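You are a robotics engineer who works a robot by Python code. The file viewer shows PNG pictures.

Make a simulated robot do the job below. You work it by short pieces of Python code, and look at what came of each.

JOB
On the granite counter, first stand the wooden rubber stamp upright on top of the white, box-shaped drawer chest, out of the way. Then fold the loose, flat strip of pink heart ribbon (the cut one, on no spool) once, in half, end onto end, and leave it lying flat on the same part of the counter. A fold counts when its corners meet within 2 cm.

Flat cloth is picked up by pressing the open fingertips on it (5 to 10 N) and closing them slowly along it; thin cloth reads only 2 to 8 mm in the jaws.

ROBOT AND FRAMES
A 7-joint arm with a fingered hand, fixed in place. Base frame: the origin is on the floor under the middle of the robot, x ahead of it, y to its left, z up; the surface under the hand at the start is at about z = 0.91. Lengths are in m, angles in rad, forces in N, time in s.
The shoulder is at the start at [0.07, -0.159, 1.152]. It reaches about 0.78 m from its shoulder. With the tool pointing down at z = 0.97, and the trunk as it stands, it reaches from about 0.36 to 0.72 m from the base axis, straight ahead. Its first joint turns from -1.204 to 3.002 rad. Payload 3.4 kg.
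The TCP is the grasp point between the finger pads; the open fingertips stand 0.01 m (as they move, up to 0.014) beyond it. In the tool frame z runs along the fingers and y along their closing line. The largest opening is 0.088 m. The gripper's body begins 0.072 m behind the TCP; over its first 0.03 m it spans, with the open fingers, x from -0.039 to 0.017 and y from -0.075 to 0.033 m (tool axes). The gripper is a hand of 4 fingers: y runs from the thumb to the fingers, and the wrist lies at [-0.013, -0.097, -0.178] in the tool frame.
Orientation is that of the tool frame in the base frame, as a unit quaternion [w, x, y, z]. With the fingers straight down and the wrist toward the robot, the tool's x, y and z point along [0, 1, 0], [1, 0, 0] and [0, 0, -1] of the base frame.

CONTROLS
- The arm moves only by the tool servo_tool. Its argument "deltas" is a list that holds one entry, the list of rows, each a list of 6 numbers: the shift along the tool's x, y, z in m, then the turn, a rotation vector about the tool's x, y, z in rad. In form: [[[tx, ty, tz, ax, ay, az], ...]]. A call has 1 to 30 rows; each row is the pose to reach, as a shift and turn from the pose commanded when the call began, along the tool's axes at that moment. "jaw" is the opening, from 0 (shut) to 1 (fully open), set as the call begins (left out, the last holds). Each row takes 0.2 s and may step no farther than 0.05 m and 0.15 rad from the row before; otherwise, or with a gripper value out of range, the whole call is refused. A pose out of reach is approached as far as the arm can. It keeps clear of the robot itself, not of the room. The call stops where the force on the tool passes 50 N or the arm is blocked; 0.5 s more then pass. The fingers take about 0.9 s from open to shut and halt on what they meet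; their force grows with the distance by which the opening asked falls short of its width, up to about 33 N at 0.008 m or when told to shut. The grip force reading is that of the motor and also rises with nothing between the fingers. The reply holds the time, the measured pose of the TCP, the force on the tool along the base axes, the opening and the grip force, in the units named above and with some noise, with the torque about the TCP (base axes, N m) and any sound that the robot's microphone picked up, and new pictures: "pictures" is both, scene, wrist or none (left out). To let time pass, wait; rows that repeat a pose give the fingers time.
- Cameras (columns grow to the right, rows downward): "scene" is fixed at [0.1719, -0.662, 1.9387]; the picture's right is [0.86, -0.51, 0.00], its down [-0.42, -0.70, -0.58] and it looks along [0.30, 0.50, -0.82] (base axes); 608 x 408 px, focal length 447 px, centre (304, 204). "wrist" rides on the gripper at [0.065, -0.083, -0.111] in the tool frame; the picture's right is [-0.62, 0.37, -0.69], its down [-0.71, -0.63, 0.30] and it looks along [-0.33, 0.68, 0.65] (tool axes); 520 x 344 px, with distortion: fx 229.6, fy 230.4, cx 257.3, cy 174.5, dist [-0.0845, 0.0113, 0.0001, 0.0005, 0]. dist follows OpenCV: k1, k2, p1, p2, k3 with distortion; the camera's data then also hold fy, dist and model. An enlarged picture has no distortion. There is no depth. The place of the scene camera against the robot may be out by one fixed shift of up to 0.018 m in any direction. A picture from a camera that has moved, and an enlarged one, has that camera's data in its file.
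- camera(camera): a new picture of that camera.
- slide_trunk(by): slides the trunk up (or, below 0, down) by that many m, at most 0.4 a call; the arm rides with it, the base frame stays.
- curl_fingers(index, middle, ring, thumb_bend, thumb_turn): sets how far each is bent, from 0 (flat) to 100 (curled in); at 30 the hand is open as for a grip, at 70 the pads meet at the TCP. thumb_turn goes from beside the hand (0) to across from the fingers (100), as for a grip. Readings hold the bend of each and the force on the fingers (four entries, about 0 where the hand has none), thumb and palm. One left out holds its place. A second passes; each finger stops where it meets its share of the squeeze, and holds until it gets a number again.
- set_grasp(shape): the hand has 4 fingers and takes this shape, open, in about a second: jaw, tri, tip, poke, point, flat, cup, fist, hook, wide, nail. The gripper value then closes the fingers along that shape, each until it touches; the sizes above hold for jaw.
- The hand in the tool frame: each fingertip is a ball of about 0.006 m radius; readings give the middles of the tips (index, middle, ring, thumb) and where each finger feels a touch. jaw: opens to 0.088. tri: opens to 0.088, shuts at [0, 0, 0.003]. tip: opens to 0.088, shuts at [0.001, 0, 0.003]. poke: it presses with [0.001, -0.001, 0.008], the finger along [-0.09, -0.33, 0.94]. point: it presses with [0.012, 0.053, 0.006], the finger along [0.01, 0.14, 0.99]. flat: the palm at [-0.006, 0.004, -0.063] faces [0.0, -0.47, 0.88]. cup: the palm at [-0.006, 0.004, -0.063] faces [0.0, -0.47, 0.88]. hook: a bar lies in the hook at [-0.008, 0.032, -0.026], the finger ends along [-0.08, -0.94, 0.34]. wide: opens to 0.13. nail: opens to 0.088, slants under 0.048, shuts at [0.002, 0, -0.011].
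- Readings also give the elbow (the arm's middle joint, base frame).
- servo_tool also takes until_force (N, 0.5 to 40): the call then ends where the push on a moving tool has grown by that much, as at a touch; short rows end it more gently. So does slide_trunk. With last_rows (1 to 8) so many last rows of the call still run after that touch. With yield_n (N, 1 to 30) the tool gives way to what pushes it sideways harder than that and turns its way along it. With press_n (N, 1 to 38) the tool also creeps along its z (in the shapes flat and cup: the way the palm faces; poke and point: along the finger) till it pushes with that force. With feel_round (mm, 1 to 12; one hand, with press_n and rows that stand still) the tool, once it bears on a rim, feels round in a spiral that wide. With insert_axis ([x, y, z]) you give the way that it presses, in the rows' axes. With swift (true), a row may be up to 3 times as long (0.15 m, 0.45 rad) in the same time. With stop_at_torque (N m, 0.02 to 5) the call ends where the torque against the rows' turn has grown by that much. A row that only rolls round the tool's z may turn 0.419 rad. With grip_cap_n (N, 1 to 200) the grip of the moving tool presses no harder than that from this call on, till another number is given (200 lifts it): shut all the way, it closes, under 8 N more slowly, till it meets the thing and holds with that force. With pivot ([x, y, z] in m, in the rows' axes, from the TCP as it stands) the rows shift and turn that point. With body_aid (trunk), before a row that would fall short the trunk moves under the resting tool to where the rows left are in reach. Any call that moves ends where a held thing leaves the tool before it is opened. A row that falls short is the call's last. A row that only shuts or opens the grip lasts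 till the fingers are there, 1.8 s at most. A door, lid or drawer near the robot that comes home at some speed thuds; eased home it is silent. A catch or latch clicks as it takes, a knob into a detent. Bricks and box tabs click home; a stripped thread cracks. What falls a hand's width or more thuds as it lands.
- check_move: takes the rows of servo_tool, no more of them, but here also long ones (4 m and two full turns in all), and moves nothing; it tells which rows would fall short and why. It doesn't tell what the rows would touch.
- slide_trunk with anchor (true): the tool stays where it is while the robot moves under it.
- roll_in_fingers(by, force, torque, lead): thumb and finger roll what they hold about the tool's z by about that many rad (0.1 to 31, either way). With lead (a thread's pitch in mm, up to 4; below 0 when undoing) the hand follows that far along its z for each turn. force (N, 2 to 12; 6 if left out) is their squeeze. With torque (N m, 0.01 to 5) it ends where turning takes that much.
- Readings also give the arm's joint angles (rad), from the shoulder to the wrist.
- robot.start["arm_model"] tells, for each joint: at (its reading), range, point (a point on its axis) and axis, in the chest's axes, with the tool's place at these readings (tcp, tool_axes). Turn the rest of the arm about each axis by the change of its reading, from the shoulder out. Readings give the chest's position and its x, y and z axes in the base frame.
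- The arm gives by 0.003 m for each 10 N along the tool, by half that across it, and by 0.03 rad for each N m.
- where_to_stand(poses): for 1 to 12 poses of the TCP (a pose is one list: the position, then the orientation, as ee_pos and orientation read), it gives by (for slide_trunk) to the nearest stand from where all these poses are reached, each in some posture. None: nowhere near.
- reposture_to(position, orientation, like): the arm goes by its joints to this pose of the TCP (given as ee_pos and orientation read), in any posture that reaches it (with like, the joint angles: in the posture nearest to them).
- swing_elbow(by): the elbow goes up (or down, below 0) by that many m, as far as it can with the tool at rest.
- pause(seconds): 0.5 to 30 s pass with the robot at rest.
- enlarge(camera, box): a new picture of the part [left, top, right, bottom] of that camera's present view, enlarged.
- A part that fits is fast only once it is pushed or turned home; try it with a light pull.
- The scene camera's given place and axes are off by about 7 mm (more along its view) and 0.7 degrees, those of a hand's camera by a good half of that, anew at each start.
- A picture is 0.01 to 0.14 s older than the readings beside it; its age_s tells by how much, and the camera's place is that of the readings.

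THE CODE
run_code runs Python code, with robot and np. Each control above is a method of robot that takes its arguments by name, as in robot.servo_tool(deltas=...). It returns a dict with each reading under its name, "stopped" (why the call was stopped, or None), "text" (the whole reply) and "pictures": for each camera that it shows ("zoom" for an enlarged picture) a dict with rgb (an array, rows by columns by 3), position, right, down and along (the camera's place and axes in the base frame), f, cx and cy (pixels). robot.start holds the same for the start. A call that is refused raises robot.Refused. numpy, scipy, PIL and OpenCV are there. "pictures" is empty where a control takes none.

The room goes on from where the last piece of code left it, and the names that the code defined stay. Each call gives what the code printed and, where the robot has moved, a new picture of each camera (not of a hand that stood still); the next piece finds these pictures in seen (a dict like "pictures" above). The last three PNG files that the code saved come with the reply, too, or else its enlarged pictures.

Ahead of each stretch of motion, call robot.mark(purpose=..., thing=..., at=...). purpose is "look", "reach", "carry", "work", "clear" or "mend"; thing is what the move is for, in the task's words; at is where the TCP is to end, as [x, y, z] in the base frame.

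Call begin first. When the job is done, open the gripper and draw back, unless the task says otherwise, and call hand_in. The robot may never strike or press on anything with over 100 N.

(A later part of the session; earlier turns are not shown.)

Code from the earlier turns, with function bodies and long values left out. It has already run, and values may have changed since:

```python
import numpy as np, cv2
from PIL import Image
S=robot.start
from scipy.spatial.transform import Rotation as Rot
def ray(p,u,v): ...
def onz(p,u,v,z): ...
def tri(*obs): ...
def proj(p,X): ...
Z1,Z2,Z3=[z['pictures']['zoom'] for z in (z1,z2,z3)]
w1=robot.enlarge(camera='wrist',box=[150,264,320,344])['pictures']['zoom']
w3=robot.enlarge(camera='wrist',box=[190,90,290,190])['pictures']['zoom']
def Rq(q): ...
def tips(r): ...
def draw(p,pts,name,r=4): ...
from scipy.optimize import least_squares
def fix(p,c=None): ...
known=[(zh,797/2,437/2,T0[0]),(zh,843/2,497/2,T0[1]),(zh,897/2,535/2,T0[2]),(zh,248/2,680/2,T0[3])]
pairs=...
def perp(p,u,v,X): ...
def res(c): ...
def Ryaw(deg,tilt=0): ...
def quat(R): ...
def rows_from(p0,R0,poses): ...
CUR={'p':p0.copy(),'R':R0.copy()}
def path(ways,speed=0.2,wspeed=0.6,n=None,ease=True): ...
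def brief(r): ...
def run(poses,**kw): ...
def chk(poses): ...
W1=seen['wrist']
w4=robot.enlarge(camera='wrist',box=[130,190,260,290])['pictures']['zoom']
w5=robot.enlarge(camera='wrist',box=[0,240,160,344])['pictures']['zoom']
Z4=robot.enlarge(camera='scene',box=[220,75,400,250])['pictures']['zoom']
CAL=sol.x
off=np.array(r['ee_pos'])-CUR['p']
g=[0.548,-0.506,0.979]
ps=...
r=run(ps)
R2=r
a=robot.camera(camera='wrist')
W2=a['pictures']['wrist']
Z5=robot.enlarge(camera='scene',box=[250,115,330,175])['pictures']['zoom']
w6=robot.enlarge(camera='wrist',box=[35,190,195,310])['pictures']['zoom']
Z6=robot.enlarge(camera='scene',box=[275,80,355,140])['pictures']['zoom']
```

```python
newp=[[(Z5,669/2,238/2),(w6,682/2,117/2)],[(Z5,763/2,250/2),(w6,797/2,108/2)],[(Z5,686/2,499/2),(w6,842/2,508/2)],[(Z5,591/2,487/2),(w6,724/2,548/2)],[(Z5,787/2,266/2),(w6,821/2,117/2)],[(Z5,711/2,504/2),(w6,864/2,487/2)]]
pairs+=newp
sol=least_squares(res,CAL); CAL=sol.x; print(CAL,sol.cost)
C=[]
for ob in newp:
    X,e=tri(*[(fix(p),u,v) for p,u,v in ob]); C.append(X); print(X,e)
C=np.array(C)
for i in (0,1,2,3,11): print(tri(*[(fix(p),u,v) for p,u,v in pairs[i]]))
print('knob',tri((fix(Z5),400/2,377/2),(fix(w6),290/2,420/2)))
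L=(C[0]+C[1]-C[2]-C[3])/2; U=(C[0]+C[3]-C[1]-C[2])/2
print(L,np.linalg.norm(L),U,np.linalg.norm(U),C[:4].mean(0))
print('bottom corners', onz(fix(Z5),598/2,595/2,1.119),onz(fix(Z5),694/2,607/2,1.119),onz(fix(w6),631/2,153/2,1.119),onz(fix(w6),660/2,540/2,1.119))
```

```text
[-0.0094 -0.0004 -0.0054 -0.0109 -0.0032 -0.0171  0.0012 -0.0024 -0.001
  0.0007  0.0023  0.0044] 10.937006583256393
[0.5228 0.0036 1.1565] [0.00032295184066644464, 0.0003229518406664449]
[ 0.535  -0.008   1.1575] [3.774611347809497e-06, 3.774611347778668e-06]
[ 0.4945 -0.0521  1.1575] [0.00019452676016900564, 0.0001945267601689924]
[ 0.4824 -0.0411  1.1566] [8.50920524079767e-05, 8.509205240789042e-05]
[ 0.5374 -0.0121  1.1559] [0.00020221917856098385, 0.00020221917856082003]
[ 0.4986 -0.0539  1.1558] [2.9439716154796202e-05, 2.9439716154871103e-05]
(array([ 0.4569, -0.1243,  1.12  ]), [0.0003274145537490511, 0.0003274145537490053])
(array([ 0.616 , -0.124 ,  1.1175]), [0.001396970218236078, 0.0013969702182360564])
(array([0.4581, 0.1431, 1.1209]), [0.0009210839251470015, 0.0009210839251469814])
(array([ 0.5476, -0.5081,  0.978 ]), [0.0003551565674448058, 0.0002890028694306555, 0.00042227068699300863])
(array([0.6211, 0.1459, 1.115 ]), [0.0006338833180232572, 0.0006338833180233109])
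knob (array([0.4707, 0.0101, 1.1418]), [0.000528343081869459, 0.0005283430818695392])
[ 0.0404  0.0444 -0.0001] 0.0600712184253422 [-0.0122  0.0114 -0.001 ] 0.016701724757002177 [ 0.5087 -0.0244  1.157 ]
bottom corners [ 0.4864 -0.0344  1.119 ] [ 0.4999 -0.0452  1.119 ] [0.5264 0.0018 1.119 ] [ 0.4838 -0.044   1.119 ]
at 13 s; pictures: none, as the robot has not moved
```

```python
def projN(p,X):
    d=X-p['position'];z=d@p['along'];x=d@p['right']/z;y=d@p['down']/z
    if 'dist' in p and p['dist'] is not None:
        k=p['dist'];r2=x*x+y*y;s=1+k[0]*r2+k[1]*r2*r2
        x,y=x*s+2*k[2]*x*y+k[3]*(r2+2*x*x),y*s+k[2]*(r2+2*y*y)+2*k[3]*x*y
        x=np.where(r2>3,1e3,x)
    x=np.where(z<=0,1e3,x)
    return p['cx']+p['f']*x,p['cy']+p.get('fy',p['f'])*y
def ortho(p,x0,x1,y0,y1,z,res=0.001):
    xs=np.arange(x1,x0,-res);ys=np.arange(y1,y0,-res)
    X=np.stack([*np.meshgrid(xs,ys,indexing='ij'),np.full((len(xs),len(ys)),z)],-1)
    u,v=projN(fix(p),X)
    return cv2.remap(p['rgb'],u.astype('f4'),v.astype('f4'),cv2.INTER_LINEAR)
def match(pa,pb,z=0.91,box=(0.40,1.1,-0.75,0.35),res=0.001,h=16,s=8,thr=0.8,step=30):
    A=ortho(pa,*box,z,res);B=ortho(pb,*box,z,res)
    ma=A.sum(2)>0;mb=B.sum(2)>0
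    def pre(I):
        g=cv2.cvtColor(I,cv2.COLOR_RGB2GRAY).astype('f4'); return cv2.GaussianBlur(g,(0,0),1.2)-cv2.GaussianBlur(g,(0,0),6)
    a,b=pre(A),pre(B);out=[]
    for i in range(h+s,a.shape[0]-h-s,step):
        for j in range(h+s,a.shape[1]-h-s,step):
            if not(ma[i-h-4:i+h+4,j-h-4:j+h+4].all() and mb[i-h-s:i+h+s,j-h-s:j+h+s].all()): continue
            t=a[i-h:i+h,j-h:j+h]
            if t.std()<4 or (np.abs(t)>0.5*t.std()).mean()<0.55: continue
            m=cv2.matchTemplate(b[i-h-s:i+h+s,j-h-s:j+h+s],t,cv2.TM_CCOEFF_NORMED)
            k,l=np.unravel_index(m.argmax(),m.shape)
            if m.max()<thr or min(k,l)==0 or max(k,l)==2*s: continue
            dk=0.5*(m[k-1,l]-m[k+1,l])/(m[k-1,l]-2*m[k,l]+m[k+1,l]);dl=0.5*(m[k,l-1]-m[k,l+1])/(m[k,l-1]-2*m[k,l]+m[k,l+1])
            Xa=np.array([box[1]-i*res,box[3]-j*res,z]);Xb=Xa-res*np.array([k+dk-s,l+dl-s,0])
            out.append([(pa,*proj(fix(pa),Xa)),(pb,*proj(fix(pb),Xb))])
    return out
SZ=[robot.enlarge(camera='scene',box=b)['pictures']['zoom'] for b in ([330,50,480,150],[340,130,490,230],[280,220,430,320],[330,300,480,400],[400,200,550,300])]
WZ=[robot.enlarge(camera='wrist',box=b)['pictures']['zoom'] for b in ([60,0,260,130],[150,90,310,200],[190,240,350,344],[40,20,140,100])]
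W0=S['pictures']['wrist']
wr=[W0,w1,w3,W1,w4,w5,W2]+WZ[:3]
gm=[]
for ia,pa in enumerate(SZ+[Z2,Z4]):
    for ib,pb in enumerate(wr):
        m=match(pa,pb)
        if m: print(ia,ib,len(m),np.mean([onz(fix(o[1][0]),*o[1][1:],.91)-onz(fix(o[0][0]),*o[0][1:],.91) for o in m],0))
        gm+=m
print(len(gm))
```

```text
0 0 85 [ 0.0019  0.0034 -0.    ]
0 2 21 [ 0.0013  0.0009 -0.    ]
0 6 89 [ 0.0053 -0.     -0.    ]
0 7 90 [ 0.0052 -0.0012 -0.    ]
0 8 21 [ 0.0049 -0.0036 -0.    ]
1 0 41 [ 0.0006  0.0016 -0.    ]
1 2 46 [ 0.0007  0.     -0.    ]
1 3 3 [ 0.0015  0.003  -0.    ]
1 6 38 [ 0.0041 -0.0035 -0.    ]
1 7 7 [ 0.0042 -0.0038 -0.    ]
1 8 44 [ 0.0043 -0.0051 -0.    ]
2 0 11 [ 0.0002  0.0005 -0.    ]
2 1 7 [-0.0002 -0.001  -0.    ]
2 3 13 [ 0.0004  0.0018 -0.    ]
2 6 10 [ 0.0004 -0.0069 -0.    ]
3 0 6 [-0.0008  0.0011 -0.    ]
3 1 13 [-0.0007 -0.0009 -0.    ]
3 3 12 [ 0.0002  0.0012 -0.    ]
3 4 2 [ 0.0002  0.0004 -0.    ]
3 5 1 [-0.      0.0005 -0.    ]
3 6 1 [ 0.0001 -0.0072 -0.    ]
4 0 15 [-0.0003  0.0011 -0.    ]
4 3 34 [ 0.0014  0.0026 -0.    ]
5 0 9 [-0.0001  0.0005 -0.    ]
5 1 17 [-0.0005 -0.0011 -0.    ]
5 3 23 [ 0.0003  0.0013 -0.    ]
5 4 1 [ 0.0001  0.0001 -0.    ]
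5 5 1 [-0.0001  0.0003 -0.    ]
5 6 9 [ 0.0002 -0.0071 -0.    ]
6 0 116 [ 0.0015  0.0024 -0.    ]
6 2 32 [ 0.001   0.0001 -0.    ]
6 6 112 [ 0.0047 -0.0009 -0.    ]
6 7 91 [ 0.0049 -0.0015 -0.    ]
6 8 32 [ 0.004  -0.0044 -0.    ]
1053
at 13 s; pictures: 038_zoom.png, 039_zoom.png, 040_zoom.png
```

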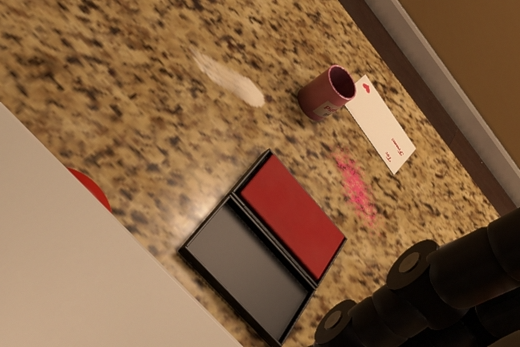

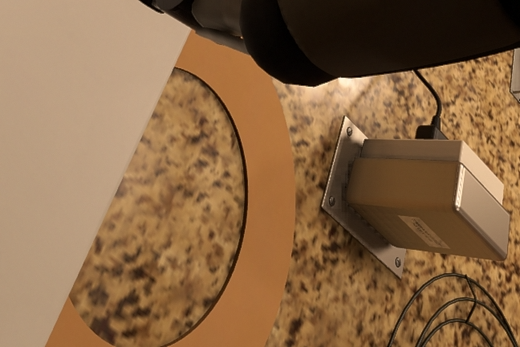

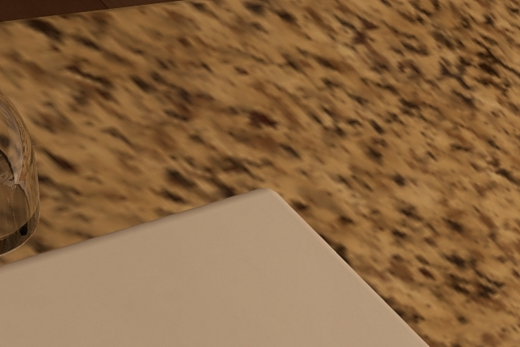

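```python
POS=[W0['position'],W1['position'],W2['position']]
def pid(p):
    if np.linalg.norm(np.array(p['position'])-S['pictures']['scene']['position'])<1e-3: return -1
    d=[np.linalg.norm(p['position']-q) for q in POS]; return int(np.argmin(d)) if min(d)<0.002 else None
def fix(p,c=None):
    c=CAL if c is None else c
    q=dict(p); A=np.array([p['right'],p['down'],p['along']]).T; i=pid(p)
    k=c[:6] if i==-1 else c[6:12]+(c[13+6*i:19+6*i] if i is not None and len(c)>=19+6*i else 0)
    q['position']=np.array(p['position'])+A@k[:3]
    A=A@Rot.from_rotvec(k[3:6]).as_matrix()
    q['right'],q['down'],q['along']=A.T
    return q
def camdir(p,u,v):
    o,d=ray(p,u,v); return np.linalg.solve(np.array([p['right'],p['down'],p['along']]).T,d)
def pack(gm):
    G={}
    for a,b in gm:
        G.setdefault((id(a[0]),id(b[0])),[a[0],b[0],[],[]]); g=G[(id(a[0]),id(b[0]))]; g[2].append(camdir(*a)); g[3].append(camdir(*b))
    return [(g[0],g[1],np.array(g[2]),np.array(g[3])) for g in G.values()]
GP=pack(gm)
def hit(p,D,z):
    d=D@np.array([p['right'],p['down'],p['along']]); return p['position']+d*((z-p['position'][2])/d[:,2])[:,None]
def gres(c):
    return [ (hit(fix(a,c),Da,c[12])-hit(fix(b,c),Db,c[12]))[:,:2] for a,b,Da,Db in GP]
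ZT0,ZTS=0.91,0.004
def res2(c):
    r=list(c[:3]/0.012)+list(c[3:6]/0.008)+list(c[6:9]/0.003)+list(c[9:12]/0.005)+[(c[12]-ZT0)/ZTS]
    for i in range(len(POS)): r+=list(c[13+6*i:16+6*i]/0.001)+list(c[16+6*i:19+6*i]/0.003)
    for p,u,v,X in known: r+=list(perp(fix(p,c),u,v,X)/0.004)
    for k,ob in enumerate(pairs):
        ob=[(fix(p,c),u,v) for p,u,v in ob]; X,_=tri(*ob)
        for o in ob: r+=list(perp(*o,X)/(0.003 if k in (0,1,2,3,11) else 0.0007))
    for e in gres(c): r+=list(e.ravel()/0.0015)
    return np.array(r)
sol=least_squares(res2,np.r_[CAL[:12],0.91,np.zeros(18)],loss='soft_l1',x_scale=0.003); CAL=sol.x; print(CAL[:13],CAL[13:].reshape(-1,6),sol.cost)
print('rms',np.sqrt(np.mean(np.vstack(gres(CAL))**2)))
for ob in pairs: print(tri(*[(fix(p),u,v) for p,u,v in ob]))
```

```text
[-0.0039  0.006   0.0008 -0.0042 -0.009  -0.0178 -0.0002 -0.0038 -0.0008
 -0.0002  0.0003  0.0024  0.9131] [[ 0.001   0.0012  0.0002  0.0008  0.001   0.    ]
 [ 0.0002 -0.0001 -0.0008  0.0006  0.001   0.0019]
 [-0.0023 -0.0027  0.0005 -0.0016 -0.0022 -0.0009]] 120.05089366826954
rms 0.0004993948780050552
(array([ 0.4569, -0.1239,  1.1198]), [0.0003708951242735827, 0.0003708951242736214])
(array([ 0.6151, -0.123 ,  1.1176]), [0.0016128863286700927, 0.0016128863286702748])
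(array([0.4571, 0.1424, 1.1224]), [0.0009120905735405969, 0.0009120905735405802])
(array([ 0.5468, -0.5049,  0.9799]), [0.00017485293794119671, 0.000210644250168748, 0.00036915202976841194])
(array([ 0.4295, -0.2089,  0.912 ]), [0.0003021424559917122, 0.000302142455991687])
(array([ 0.4449, -0.2095,  0.9141]), [0.00016475203989654353, 0.00016475203989657993])
(array([ 0.9181, -0.0566,  0.924 ]), [0.00036972972106197305, 0.0003697297210619759])
(array([ 0.5591, -0.4728,  0.9309]), [0.0008771318976023829, 0.00044113429809445833, 0.0011623592938824203])
(array([ 0.5168, -0.5177,  0.9346]), [7.695731949875658e-05, 4.2082685365944784e-05, 0.00010549048942119581])
(array([ 0.5381, -0.5361,  0.9341]), [0.0004825846553020504, 0.00040126807005299144, 0.0008126814789090583])
(array([ 0.4505, -0.5275,  0.9129]), [3.023096009986867e-05, 3.0230960100116794e-05])
(array([0.6189, 0.1455, 1.1167]), [0.0009082529289392903, 0.0009082529289390925])
(array([0.5246, 0.0084, 1.1512]), [0.0003395979145953001, 0.0003395979145954839])
(array([ 0.5369, -0.0033,  1.1524]), [9.672131264206336e-05, 9.672131264194263e-05])
(array([ 0.496 , -0.0483,  1.1527]), [0.000292676967816959, 0.0002926769678169255])
(array([ 0.4837, -0.0371,  1.1517]), [0.00011072722147165749, 0.00011072722147172079])
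(array([ 0.5392, -0.0075,  1.1508]), [9.528153877174395e-05, 9.528153877190918e-05])
(array([ 0.5001, -0.05  ,  1.1509]), [0.00010423051047361405, 0.00010423051047355843])
at 13 s; pictures: none, as the robot has not moved
```

```python
def Rl(yaw,lean): return Ryaw(yaw)@Rot.from_euler('y',lean,degrees=True).as_matrix()
B=np.array([0.510,-0.021,1.138])
for y2 in (48,20,0,-20):
    poses=[(B+[-0.015,0.013,0.05],Rl(48,-55)),(B,Rl(48,-55)),(B+[0.005,0,0.02],Rl(48,-45)),(B+[0.015,0,0.025],Rl((48+y2)/2,-5)),(B+[0.025,0,0.02],Rl(y2,35)),(B+[0.025,0,0],Rl(y2,35)),(B+[0.025,-0.03,0.09],Rl(y2,35))]
    print(y2,end=' ');chk(poses)
AM=S['arm_model']
def fk(q,chest=np.array([0.0005,-0.0014,1.153])):
    T=np.eye(4);pts=[]
    for a,p,ax,qq in zip(AM['at'],AM['point'],AM['axis'],q):
        pts.append(T[:3,:3]@np.array(p)+T[:3,3]+chest)
        R=Rot.from_rotvec(np.array(ax)/np.linalg.norm(ax)*(qq-a)).as_matrix();M=np.eye(4);M[:3,:3]=R;M[:3,3]=np.array(p)-R@np.array(p);T=T@M
    return T[:3,:3]@np.array(AM['tcp'])+T[:3,3]+chest,T[:3,:3]@np.array(AM['tool_axes']).T,np.array(pts)
rg=np.array(AM['range'])
def ik(p,R,q0):
    q0=np.clip(q0,rg[:,0]+0.011,rg[:,1]-0.011)
    def f(q):
        a,b,_=fk(q); return np.r_[(a-p)*100,Rot.from_matrix(b.T@R).as_rotvec()*30,(q-q0)*0.1]
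    s=least_squares(f,q0,bounds=(rg[:,0]+0.01,rg[:,1]-0.01)); return s.x,np.linalg.norm(s.fun[:6])
for y2 in (48,20,0):
    q=np.array(R2['joint angles'])
    for p,R in [(B+[-0.015,0.013,0.05],Rl(48,-55)),(B,Rl(48,-55)),(B+[0.015,0,0.025],Rl((48+y2)/2,-5)),(B+[0.025,0,0],Rl(y2,35))]:
        q,e=ik(p,R,q); print(y2,q,round(e,3),fk(q)[2][[3,5]].ravel())
```

```text
48 7 every row is in reach
fingertips at the last pose, as now bent (base frame): [[0.533, -0.043, 1.227], [0.543, -0.05, 1.219], [0.549, -0.062, 1.213], [0.528, -0.056, 1.225]]
20 7 every row is in reach
fingertips at the last pose, as now bent (base frame): [[0.537, -0.043, 1.227], [0.542, -0.054, 1.219], [0.543, -0.068, 1.213], [0.527, -0.053, 1.225]]
0 7 every row is in reach
fingertips at the last pose, as now bent (base frame): [[0.54, -0.045, 1.227], [0.541, -0.057, 1.219], [0.537, -0.069, 1.213], [0.527, -0.05, 1.225]]
-20 7 every row is in reach
fingertips at the last pose, as now bent (base frame): [[0.542, -0.047, 1.227], [0.538, -0.058, 1.22], [0.53, -0.069, 1.213], [0.527, -0.047, 1.225]]
48 [ 2.7214  0.3486  0.9474  2.0658 -1.8387 -1.0094  0.601 ] 0.001 [ 0.1959 -0.2327  1.3939  0.3273  0.0127  1.3003]
48 [ 2.6211  0.3512  0.8742  2.1204 -2.0368 -0.9974  0.7466] 0.0 [ 0.2204 -0.2347  1.3788  0.3423 -0.0003  1.2503]
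48 [ 2.2344  0.6491  1.2844  1.6183 -1.1864 -1.0447  0.0857] 0.001 [ 0.2637 -0.3063  1.2947  0.458  -0.091   1.3412]
48 [ 1.8707  0.6506  1.4847  1.2391 -0.692  -1.2047 -0.1055] 0.001 [ 0.3    -0.3059  1.2221  0.5536 -0.1681  1.2765]
20 [ 2.7214  0.3486  0.9474  2.0658 -1.8387 -1.0094  0.601 ] 0.001 [ 0.1959 -0.2327  1.3939  0.3273  0.0127  1.3003]
20 [ 2.6211  0.3512  0.8742  2.1204 -2.0368 -0.9974  0.7466] 0.0 [ 0.2204 -0.2347  1.3788  0.3423 -0.0003  1.2503]
20 [ 2.3352  0.6053  1.181   1.6704 -1.2841 -1.0317  0.4145] 0.001 [ 0.2546 -0.2965  1.3153  0.443  -0.0727  1.3412]
20 [ 2.098   0.8221  1.2516  1.6503 -0.9805 -0.7899  0.5495] 0.0 [ 0.2564 -0.3456  1.2517  0.4824 -0.1596  1.2765]
0 [ 2.7214  0.3486  0.9474  2.0658 -1.8387 -1.0094  0.601 ] 0.001 [ 0.1959 -0.2327  1.3939  0.3273  0.0127  1.3003]
0 [ 2.6211  0.3512  0.8742  2.1204 -2.0368 -0.9974  0.7466] 0.0 [ 0.2204 -0.2347  1.3788  0.3423 -0.0003  1.2503]
0 [ 2.3922  0.5581  1.1235  1.6879 -1.3387 -1.0552  0.6381] 0.001 [ 0.2501 -0.2853  1.3288  0.4353 -0.0577  1.3412]
0 [ 2.3041  0.8157  1.0605  1.8556 -1.389  -0.6802  1.2553] 0.001 [ 0.2354 -0.3457  1.2837  0.4382 -0.1333  1.2765]
at 13 s; pictures: scene, wrist
```

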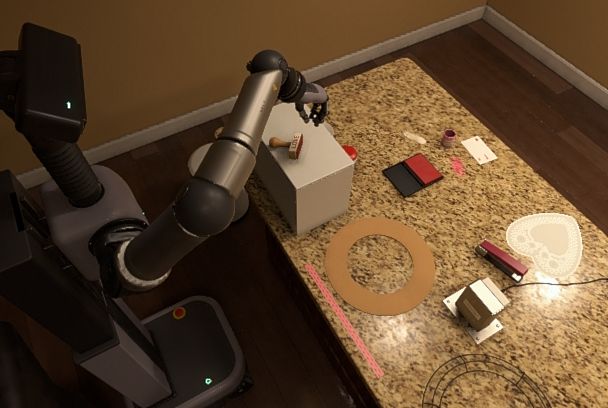

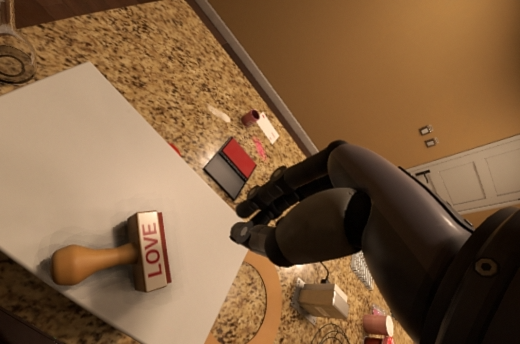

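```python
robot.mark(purpose='mend',thing='wooden rubber stamp',at=[0.510,-0.021,1.140])
r=robot.set_grasp(shape='tri'); print(r['text'])
CUR['p']=np.array(r['ee_pos']);CUR['R']=Rq(r['orientation'])
ps=path([(B+[-0.005,0.004,0.045],Rl(48,-55))],speed=0.15,wspeed=0.65)
r=run(ps); print(r['text']); R3=r
```

```text
clock: 13.5
ee_pos: [0.5382, -0.0435, 1.2311]
orientation: [0.0, 0.706, 0.708, 0.001]
contact_force: [-0.2, 0.0, -1.0]
torque: [0.02, 0.0, 0.0]
opening: 0.0803
grip_force: 0.1
shape: tri
bend: [34.0, 35.0, 94.0, 33.0, 98.0]
finger forces: [0.0, 0.0, 0.0, 0.0, 0.1, 0.0]
fingertips: [[0.0067, 0.0452, 0.003], [-0.0065, 0.0447, 0.0032], [-0.0209, -0.0063, -0.0448], [0.0003, -0.0459, 0.0023]]
joint angles: [2.573, 0.419, 0.991, 1.464, -1.175, -1.203, 0.876]
elbow: [0.2239, -0.2497, 1.3715]
trunk travel left (down, up): [-0.775, 0.065]
chest position: [0.0003, -0.0023, 1.153]
chest axes: [[1.0, 0.0, -0.0006], [0.0, 1.0, 0.0008], [0.0006, -0.0008, 1.0]]
{'stopped': None, 'clock': 16.5, 'ee_pos': [0.5046, -0.0175, 1.1846], 'orientation': [0.43, 0.318, 0.829, -0.166], 'contact_force': [0.4, 0.6, -0.9], 'torque': [-0.01, 0.04, 0.02], 'opening': 0.0806, 'grip_force': 0.1, 'finger forces': [0.1, 0.1, 0.0, 0.0, 0.0, 0.0]}
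clock: 16.5
ee_pos: [0.5046, -0.0175, 1.1846]
orientation: [0.43, 0.318, 0.829, -0.166]
contact_force: [0.4, 0.6, -0.9]
torque: [-0.01, 0.04, 0.02]
opening: 0.0806
grip_force: 0.1
shape: tri
bend: [32.0, 30.0, 95.0, 33.0, 97.0]
finger forces: [0.1, 0.1, 0.0, 0.0, 0.0, 0.0]
fingertips: [[0.0065, 0.0488, 0.002], [-0.0065, 0.0501, 0.0032], [-0.0206, -0.006, -0.0458], [0.0002, -0.0508, 0.0012]]
joint angles: [2.726, 0.354, 0.908, 2.058, -1.852, -0.974, 0.592]
elbow: [0.197, -0.2375, 1.3935]
joints allow a turn about the tool's z of: [2.269, -2.618]
trunk travel left (down, up): [-0.775, 0.065]
chest position: [0.0001, -0.0024, 1.1533]
chest axes: [[1.0, 0.0, -0.0004], [0.0, 1.0, 0.0009], [0.0004, -0.0009, 1.0]]
at 17 s; pictures: scene, wrist
```

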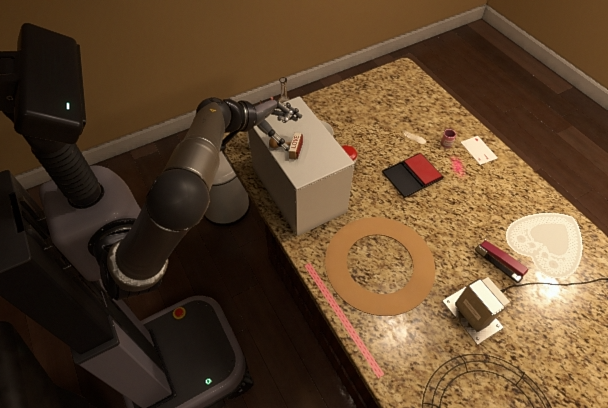

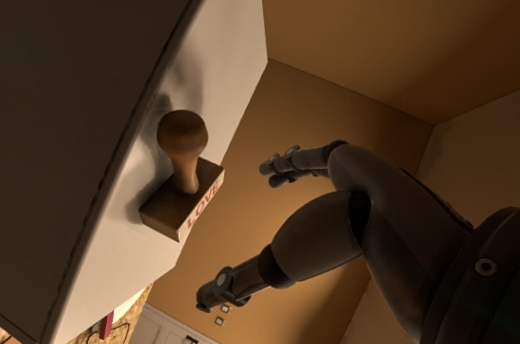

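```python
W3=seen['wrist']
w7=robot.enlarge(camera='wrist',box=[115,140,255,255])['pictures']['zoom']
Z7=robot.enlarge(camera='scene',box=[245,95,335,170])['pictures']['zoom']
C=np.array([tri(*[(fix(p),u,v) for p,u,v in ob])[0] for ob in newp])
draw(fix(w7),list(C[:4])+list(C[:4]-[0,0,0.0285]),'a.png',r=2)
draw(fix(Z7),list(C[:4])+list(tips(R3)),'b.png',r=2)
print([proj(fix(w7),c)*2 for c in C[:4]])
```

```text
[array([766.3027, 180.898 ]), array([759.2959, 267.9981]), array([501.5314, 633.9259]), array([487.5718, 558.3991])]
at 19 s; pictures: a.png, b.png
```

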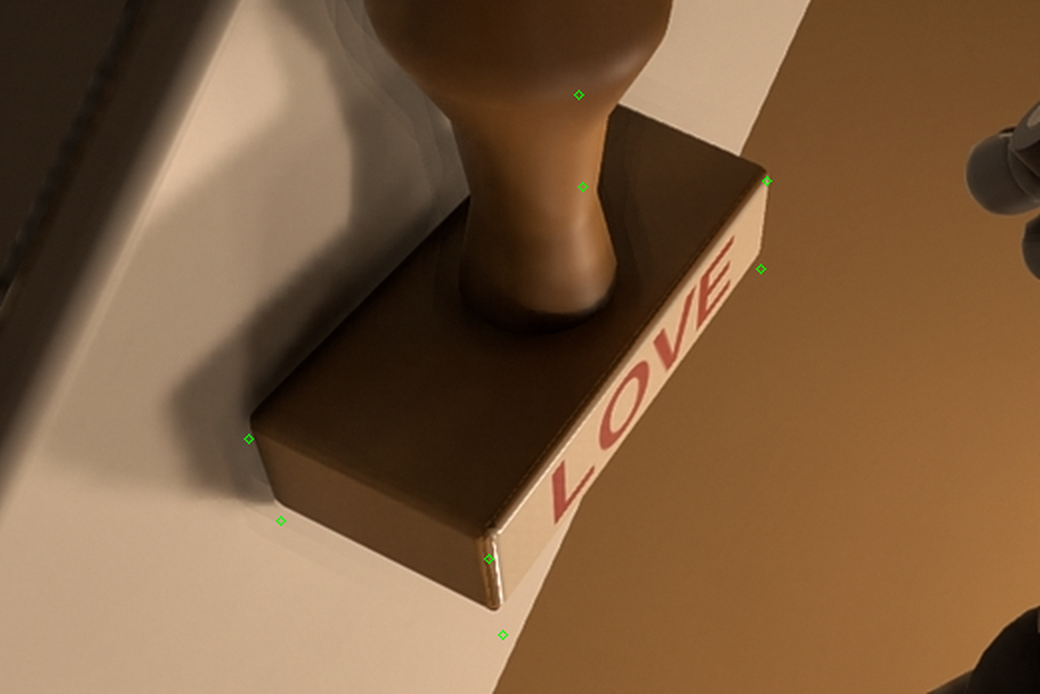

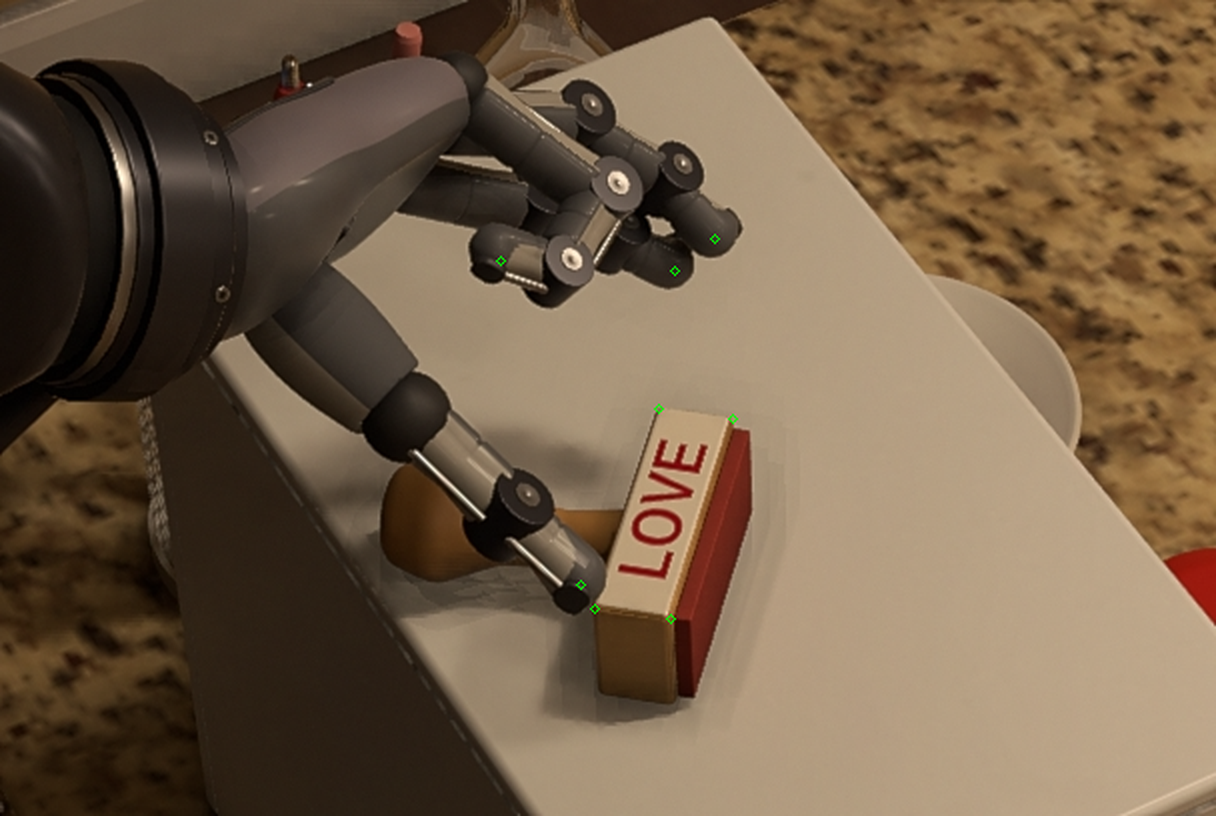

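```python
ex=[(770/2,171/2),(761/2,255/2),(497/2,611/2),(488/2,535/2)]
C=np.array([tri(*[(fix(p),u,v) for p,u,v in ob+[(w7,*e)]])[0] for ob,e in zip(newp,ex)]); print(C)
C2=np.array([tri(*[(fix(p),u,v) for p,u,v in [ob[0],(w7,*e)]])[0] for ob,e in zip(newp,ex)]); print(C2)
L=(C[0]+C[1]-C[2]-C[3])/2; yawS=np.degrees(np.arctan2(L[1],L[0])); print(yawS,np.linalg.norm(L))
Bc=(C.mean(0)+C2.mean(0))/2-[0,0,0.0145]; print(Bc)
Rg=Rl(48,-55)
g=Bc+[0,0,0.002]-Rg@np.array([0,0,0.003]); print(g)
robot.mark(purpose='mend',thing='wooden rubber stamp',at=[float(x) for x in g])
r=run(path([(g,Rg)],speed=0.06))
print(tips(r))
w8=robot.enlarge(camera='wrist',box=[170,120,340,320])['pictures']['zoom']
Z8=robot.enlarge(camera='scene',box=[245,105,335,180])['pictures']['zoom']
```

```text
[[ 0.5247  0.009   1.1509]
 [ 0.5372 -0.0026  1.1517]
 [ 0.4965 -0.0475  1.1514]
 [ 0.4841 -0.0363  1.1508]]
[[ 0.5247  0.0095  1.1507]
 [ 0.5375 -0.0019  1.1514]
 [ 0.4971 -0.0467  1.1508]
 [ 0.4847 -0.0355  1.1502]]
47.94570389969806 0.06074115055353524
[ 0.5108 -0.019   1.1365]
[ 0.509  -0.0174  1.1402]
{'stopped': None, 'clock': 20.3, 'ee_pos': [0.5088, -0.016, 1.1412], 'orientation': [0.429, 0.318, 0.829, -0.166], 'contact_force': [0.3, -0.3, 0.1], 'torque': [0.04, 0.0, 0.01], 'opening': 0.0806, 'grip_force': 0.0, 'finger forces': [0.0, 0.0, 0.0, 0.0, 0.1, 0.0]}
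[[ 0.5399  0.0216  1.1346]
 [ 0.5471  0.017   1.1445]
 [ 0.4859 -0.0033  1.1845]
 [ 0.4754 -0.0543  1.1405]]
at 20 s; pictures: scene, wrist, 052_zoom.png, 053_zoom.png
```

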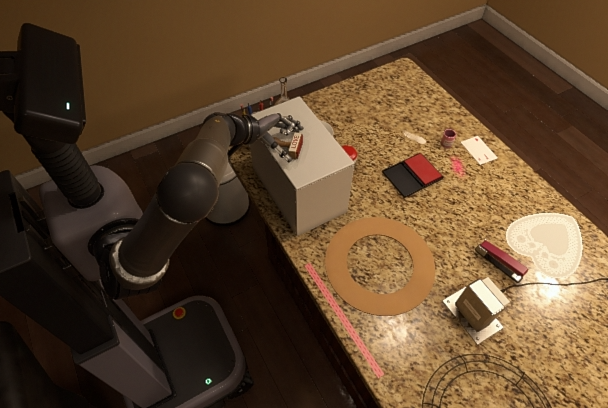

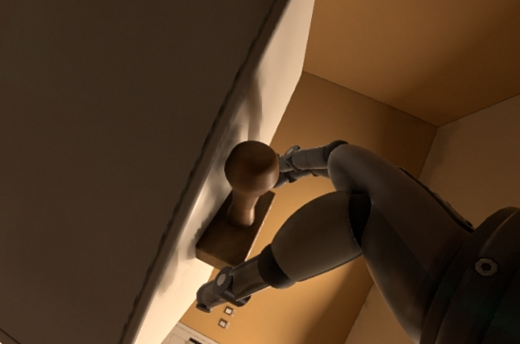

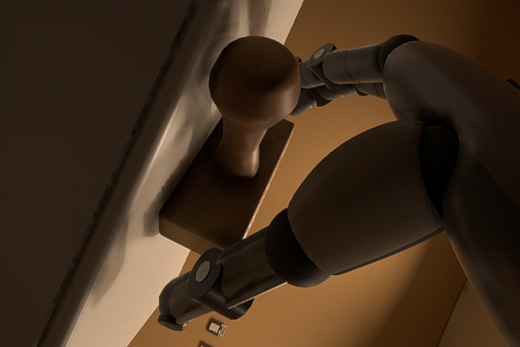

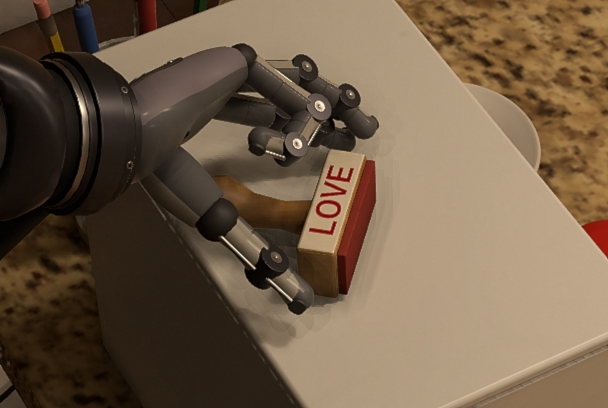

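```python
uS=np.array([-0.743,0.669,0])
g2=CUR['p']+[0,0,-0.002]-0.0008*uS
r=run([(g2,Rg)],jaw=0.0,grip_cap_n=16); print(r['text']); R4=r
T=tips(r); print((T-Bc)@uS,T[:,2])
w8=robot.enlarge(camera='wrist',box=[170,120,340,320])['pictures']['zoom']
Z8=robot.enlarge(camera='scene',box=[255,110,335,170])['pictures']['zoom']
```

```text
{'stopped': None, 'clock': 24.0, 'ee_pos': [0.5089, -0.0185, 1.138], 'orientation': [0.429, 0.318, 0.829, -0.166], 'contact_force': [0.3, -0.3, 0.4], 'torque': [0.01, 0.01, -0.02], 'opening': 0.0565, 'grip_force': 16.3, 'finger forces': [6.2, 5.6, 0.0, 0.1, 11.9, 0.0]}
clock: 24.0
ee_pos: [0.5089, -0.0185, 1.138]
orientation: [0.429, 0.318, 0.829, -0.166]
contact_force: [0.3, -0.3, 0.4]
torque: [0.01, 0.01, -0.02]
opening: 0.0565
grip_force: 16.3
shape: tri
bend: [44.0, 44.0, 97.0, 44.0, 99.0]
finger forces: [6.2, 5.6, 0.0, 0.1, 11.9, 0.0]
fingertips: [[0.0074, 0.0351, 0.0028], [-0.0071, 0.0349, 0.0032], [-0.0209, -0.0059, -0.0484], [-0.0003, -0.0346, 0.0016]]
touch: [[0.0066, 0.0307, 0.0031], [-0.0065, 0.031, 0.0032], -, [-0.0003, -0.031, 0.0017]]
joint angles: [2.655, 0.316, 0.852, 2.112, -2.007, -0.965, 0.759]
elbow: [0.2147, -0.2255, 1.3857]
joints allow a turn about the tool's z of: [2.269, -2.967]
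trunk travel left (down, up): [-0.775, 0.065]
chest position: [-0.0, -0.0022, 1.1533]
chest axes: [[1.0, 0.0, -0.0004], [0.0, 1.0, 0.0008], [0.0004, -0.0008, 1.0]]
[ 0.0037 -0.005   0.0292  0.0003] [1.1303 1.1419 1.183  1.1374]
at 24 s; pictures: scene, wrist, 056_zoom.png, 057_zoom.png
```

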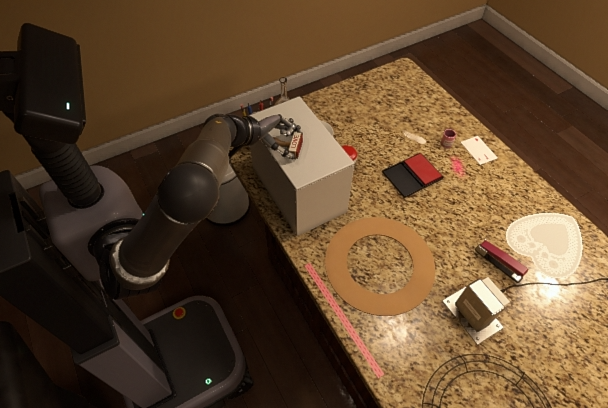

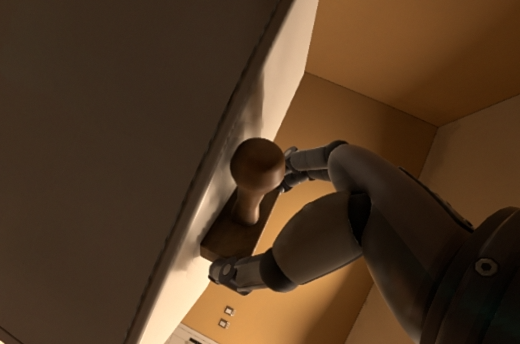

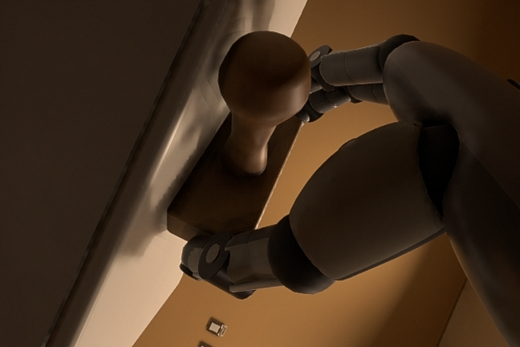

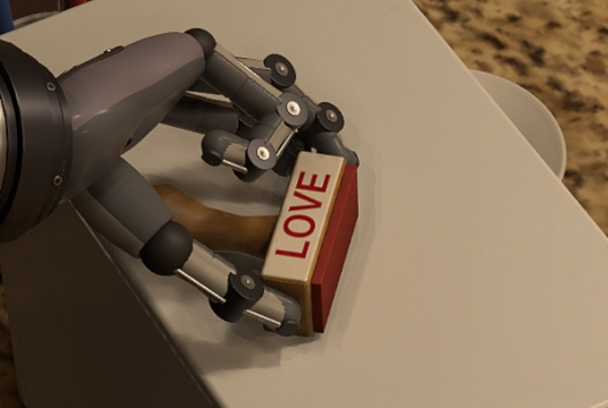

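```python
ps=path([([0.511,-0.018,1.156],Rl(48,-50)),([0.525,-0.017,1.162],Rl(38,-5)),([0.537,-0.015,1.150],Rl(28,35))],speed=0.06,wspeed=0.7)
chk(ps)
robot.mark(purpose='mend',thing='wooden rubber stamp',at=[0.537,-0.015,1.136])
r=run(ps); print(r['text']); R5=r
w9=robot.enlarge(camera='wrist',box=[170,120,340,320])['pictures']['zoom']
Z9=robot.enlarge(camera='scene',box=[255,105,345,175])['pictures']['zoom']
```

```text
15 every row is in reach
fingertips at the last pose, as now bent (base frame): [[0.564, 0.008, 1.152], [0.569, -0.002, 1.144], [0.552, -0.058, 1.179], [0.505, -0.031, 1.149]]
{'stopped': None, 'clock': 28.4, 'ee_pos': [0.536, -0.0152, 1.1488], 'orientation': [-0.257, 0.494, 0.816, 0.154], 'contact_force': [-0.6, 0.5, -0.2], 'torque': [-0.04, 0.03, 0.02], 'opening': 0.0542, 'grip_force': 15.9, 'finger forces': [8.1, 7.7, 0.0, 0.0, 15.6, 0.0]}
clock: 28.4
ee_pos: [0.536, -0.0152, 1.1488]
orientation: [-0.257, 0.494, 0.816, 0.154]
contact_force: [-0.6, 0.5, -0.2]
torque: [-0.04, 0.03, 0.02]
opening: 0.0542
grip_force: 15.9
shape: tri
bend: [45.0, 45.0, 100.0, 46.0, 100.0]
finger forces: [8.1, 7.7, 0.0, 0.0, 15.6, 0.0]
fingertips: [[0.0077, 0.0338, 0.0032], [-0.007, 0.0334, 0.0026], [-0.0213, -0.0034, -0.0545], [-0.0003, -0.0346, 0.0016]]
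touch: [[0.0076, 0.03, 0.0026], [-0.0069, 0.0292, 0.0021], -, [0.0006, -0.0322, 0.0014]]
joint angles: [2.135, 0.745, 1.203, 1.522, -0.75, -0.859, 0.29]
elbow: [0.2675, -0.3288, 1.2641]
joints allow a turn about the tool's z of: [2.094, -1.571]
trunk travel left (down, up): [-0.775, 0.065]
chest position: [0.0017, -0.0019, 1.1516]
chest axes: [[1.0, 0.0, -0.0008], [0.0, 1.0, 0.0012], [0.0008, -0.0012, 1.0]]
at 28 s; pictures: scene, wrist, 061_zoom.png, 062_zoom.png
```

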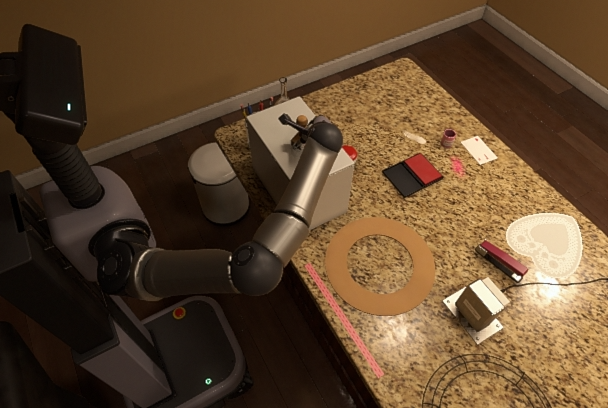

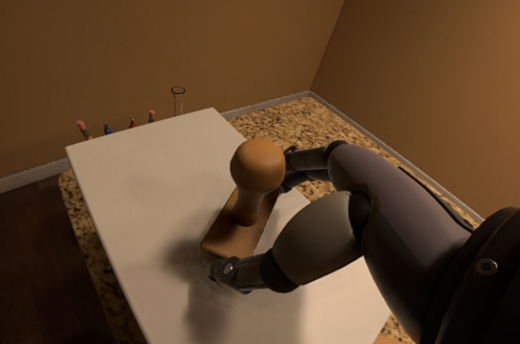

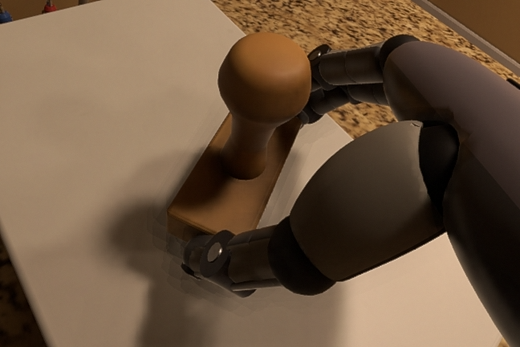

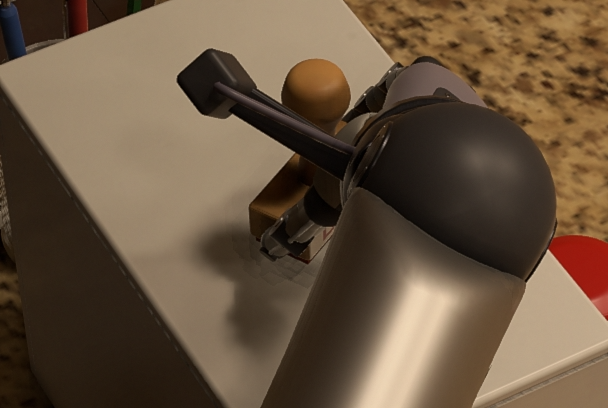

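```python
Rp=Rl(28,35)
CUR['p']=np.array(r['ee_pos'])
p=CUR['p'].copy()
ps=[(p-[0,0,d],Rp) for d in (0.004,0.008,0.0105,0.0125,0.014,0.0155,0.017,0.0185,0.02)]
robot.mark(purpose='carry',thing='wooden rubber stamp',at=[0.536,-0.015,1.136])
r=run(ps,until_force=2.5)
```

```text
clock: 30.8
ee_pos: [0.5358, -0.0158, 1.1352]
orientation: [-0.257, 0.495, 0.816, 0.153]
contact_force: [-0.2, -0.4, 0.5]
torque: [-0.02, 0.05, 0.04]
opening: 0.0539
grip_force: 16.1
shape: tri
bend: [45.0, 45.0, 100.0, 47.0, 99.0]
finger forces: [8.1, 7.6, 0.0, 0.1, 16.4, 0.1]
fingertips: [[0.0077, 0.0338, 0.0032], [-0.007, 0.0334, 0.0026], [-0.0213, -0.0034, -0.0545], [-0.0003, -0.0346, 0.0016]]
touch: [[0.0082, 0.0303, 0.0025], [-0.0067, 0.0294, 0.0033], -, [0.0001, -0.0321, 0.0025]]
joint angles: [2.119, 0.75, 1.185, 1.545, -0.756, -0.826, 0.281]
elbow: [0.2642, -0.3312, 1.2539]
joints allow a turn about the tool's z of: [2.094, -1.571]
trunk travel left (down, up): [-0.774, 0.066]
chest position: [0.0014, -0.002, 1.1516]
chest axes: [[1.0, 0.0, -0.0006], [0.0, 1.0, 0.0013], [0.0006, -0.0013, 1.0]]
stopped in row 9: the force on the tool changed by as much as was asked; the commanded pose now lies on the row's line, as far along as the tool got
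at 31 s; pictures: scene, wrist
```

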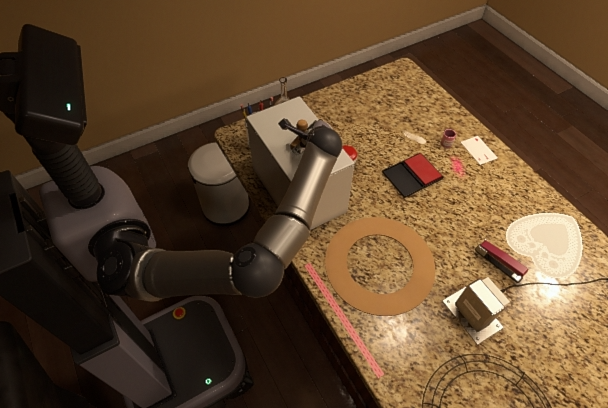

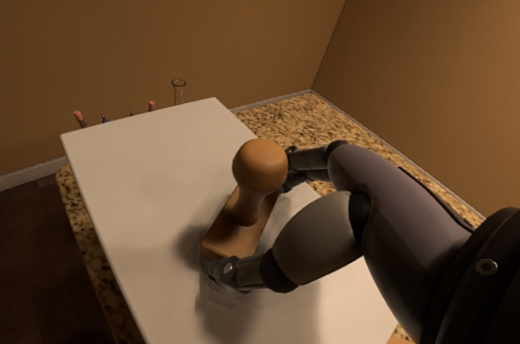

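```python
CUR['R']=Rp
robot.mark(purpose='clear',thing='wooden rubber stamp',at=[0.56,-0.062,1.21])
r=run([(CUR['p'].copy(),Rp)],jaw=1.0); print(r['fingertips'])
back=-Rp[:,2]
p=CUR['p'].copy()
way=[(p+0.04*back,Rp),(p+0.09*back,Rl(24,32)),([0.535,-0.17,1.22],Rl(0,15)),([0.47,-0.31,1.12],Rl(-55,0)),([0.44,-0.368,0.985],Rl(-89,0))]
ps=path(way,speed=0.2,wspeed=0.7); chk(ps)
q=np.array(r['joint angles'])
for pp,RR in ps[::3]+ps[-1:]:
    q,e=ik(pp,RR,q); print(q,round(e,3),fk(q)[2][[3,5]].ravel())
o=ortho(Z2,0.38,0.56,-0.58,-0.16,CAL[12],0.0004); Image.fromarray(o).save('a.png')
```

```text
{'stopped': None, 'clock': 32.4, 'ee_pos': [0.5367, -0.0139, 1.133], 'orientation': [-0.257, 0.494, 0.816, 0.154], 'contact_force': [-1.1, -1.1, 0.0], 'torque': [0.01, -0.01, -0.02], 'opening': 0.0872, 'grip_force': 0.0, 'finger forces': [0.0, 0.0, 0.0, 0.1, 0.1, 0.0]}
[[0.0074, 0.0491, 0.0037], [-0.0069, 0.0501, 0.0032], [-0.0207, -0.006, -0.0469], [0.0001, -0.0512, 0.0009]]
21 every row is in reach
fingertips at the last pose, as now bent (base frame): [[0.447, -0.416, 0.983], [0.433, -0.418, 0.983], [0.419, -0.362, 1.033], [0.439, -0.316, 0.984]]
[ 2.1214  0.7563  1.2052  1.4949 -0.7296 -0.8801  0.2449] 0.0 [ 0.2645 -0.3316  1.2609  0.508  -0.1699  1.289 ]
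[ 2.2348  0.7262  1.1968  1.3246 -0.7511 -1.0427  0.278 ] 0.0 [ 0.2552 -0.3249  1.2851  0.5103 -0.1981  1.3564]
[ 2.494   0.8631  1.024   1.5283 -1.069  -1.0969  0.5929] 0.001 [ 0.2029 -0.3557  1.3045  0.4534 -0.2253  1.385 ]
[ 2.6876  0.9481  0.8628  1.7015 -1.3545 -1.2555  0.9738] 0.0 [ 0.1662 -0.3736  1.3079  0.4147 -0.2356  1.3818]
[ 2.7744  1.0088  0.6966  1.8732 -1.5847 -1.4395  1.3704] 0.0 [ 0.1497 -0.386   1.2993  0.4002 -0.2371  1.3361]
[ 2.7467  1.0304  0.5544  1.9515 -1.7128 -1.5751  1.7328] 0.0 [ 0.153  -0.3912  1.289   0.407  -0.2445  1.2752]
[ 2.6204  1.0567  0.4584  1.9589 -1.778  -1.5952  2.0644] 0.0 [ 0.1664 -0.3965  1.2697  0.4186 -0.262   1.2021]
[ 2.5198  1.0521  0.4321  1.9297 -1.7876 -1.5752  2.2197] 0.0 [ 0.1781 -0.3961  1.2597  0.4258 -0.2714  1.1628]
at 32 s; pictures: scene, wrist, a.png
```

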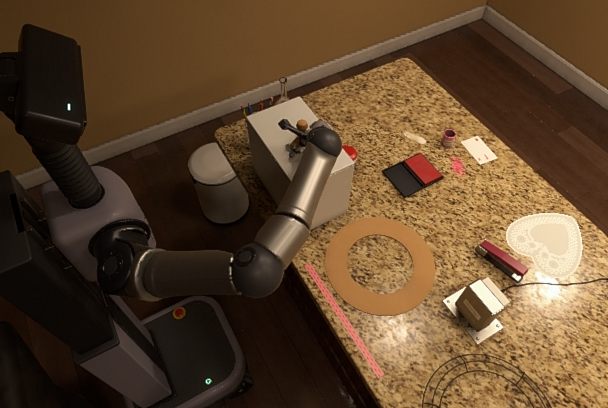

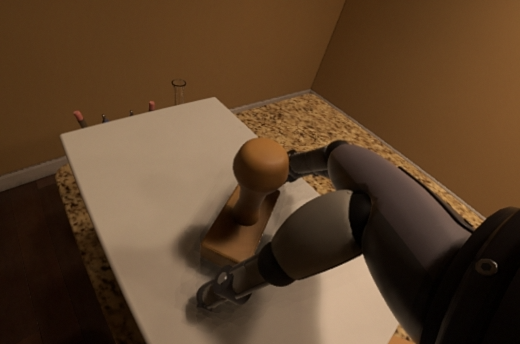

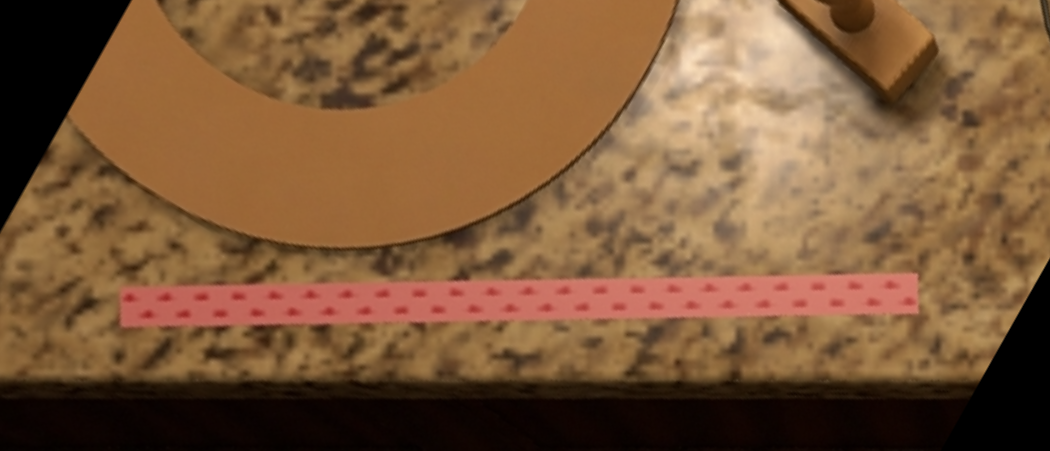

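```python
test=way+[([0.44,-0.368,0.92],Ryaw(-89)),([0.44,-0.30,1.07],Ryaw(-89,10)),([0.441,-0.38,1.0],Ryaw(-89,25)),([0.442,-0.47,0.935],Ryaw(-89,42)),([0.442,-0.53,0.96],Ryaw(-89,42))]
chk(test)
for pp,RR in test[5:]:
    q,e=ik(np.array(pp),RR,q); print(q,round(e,3),fk(q)[2][[3,5]].ravel())
```

```text
10 every row is in reach
fingertips at the last pose, as now bent (base frame): [[0.449, -0.564, 0.926], [0.435, -0.565, 0.925], [0.421, -0.557, 1.0], [0.441, -0.491, 0.994]]
[ 2.3362  1.0236  0.4191  1.9112 -1.8654 -1.4435  2.3353] 0.0 [ 0.2004 -0.392   1.2425  0.4258 -0.2714  1.0978]
[ 2.6112  0.9955  0.6401  1.8968 -1.4832 -1.7148  2.1698] 0.0 [ 0.1742 -0.3845  1.2857  0.4263 -0.2357  1.2619]
[ 2.5661  1.2918  0.5527  1.7177 -1.5464 -1.5548  1.8508] 0.0 [ 0.1404 -0.4239  1.2171  0.4282 -0.3676  1.2021]
[ 2.2201  1.2918  0.6104  1.1723 -1.1946 -1.362   1.2983] 0.001 [ 0.1582 -0.4236  1.1911  0.4303 -0.5172  1.132 ]
[ 2.0547  1.1712  0.6767  0.769  -1.045  -1.4528  1.0199] 0.001 [ 0.1915 -0.4099  1.1922  0.4303 -0.5772  1.157 ]
at 32 s; pictures: scene, wrist
```

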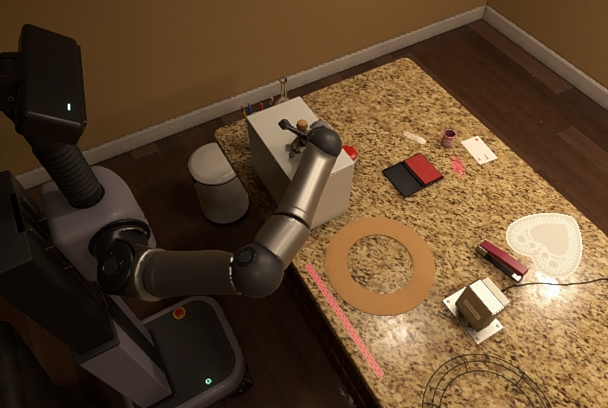

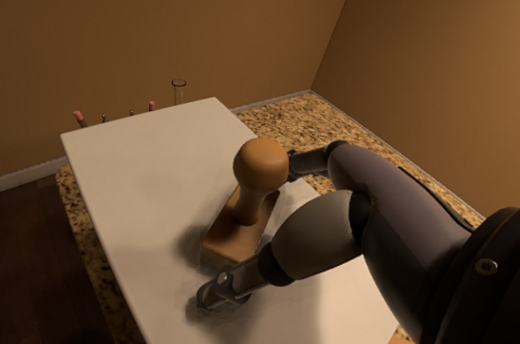

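```python
way[-1]=([0.44,-0.368,0.96],Ryaw(-89))
ps=path(way,speed=0.19,wspeed=0.7); print(len(ps))
robot.mark(purpose='reach',thing='pink heart ribbon',at=[0.44,-0.368,0.922])
r=run(ps)
r=robot.set_grasp(shape='tip'); print(r['text']); R6=r
```

```text
22
{'stopped': None, 'clock': 38.0, 'ee_pos': [0.4396, -0.3697, 0.9602], 'orientation': [0.001, 1.0, 0.01, -0.002], 'contact_force': [-0.5, -0.8, -0.2], 'torque': [0.03, 0.0, 0.03], 'opening': 0.0869, 'grip_force': 0.0, 'finger forces': [0.0, 0.0, 0.0, 0.0, 0.1, 0.1]}
clock: 38.9
ee_pos: [0.4397, -0.3697, 0.9602]
orientation: [0.001, 1.0, 0.01, -0.002]
contact_force: [0.1, 0.5, -1.0]
torque: [0.0, 0.01, 0.02]
opening: 0.0867
grip_force: 0.2
shape: tip
bend: [31.0, 90.0, 95.0, 33.0, 97.0]
finger forces: [0.1, 0.0, 0.1, 0.1, 0.0, 0.0]
fingertips: [[0.0011, 0.0485, 0.0026], [-0.0087, -0.0032, -0.0362], [-0.0207, -0.006, -0.0469], [0.0001, -0.0501, 0.0016]]
joint angles: [2.416, 1.091, 0.506, 1.929, -1.85, -1.588, 2.239]
elbow: [0.184, -0.4007, 1.2389]
trunk travel left (down, up): [-0.774, 0.066]
chest position: [0.0007, -0.0019, 1.1499]
chest axes: [[1.0, 0.0, -0.0004], [0.0, 1.0, 0.0016], [0.0004, -0.0016, 1.0]]
at 39 s; pictures: scene, wrist
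```

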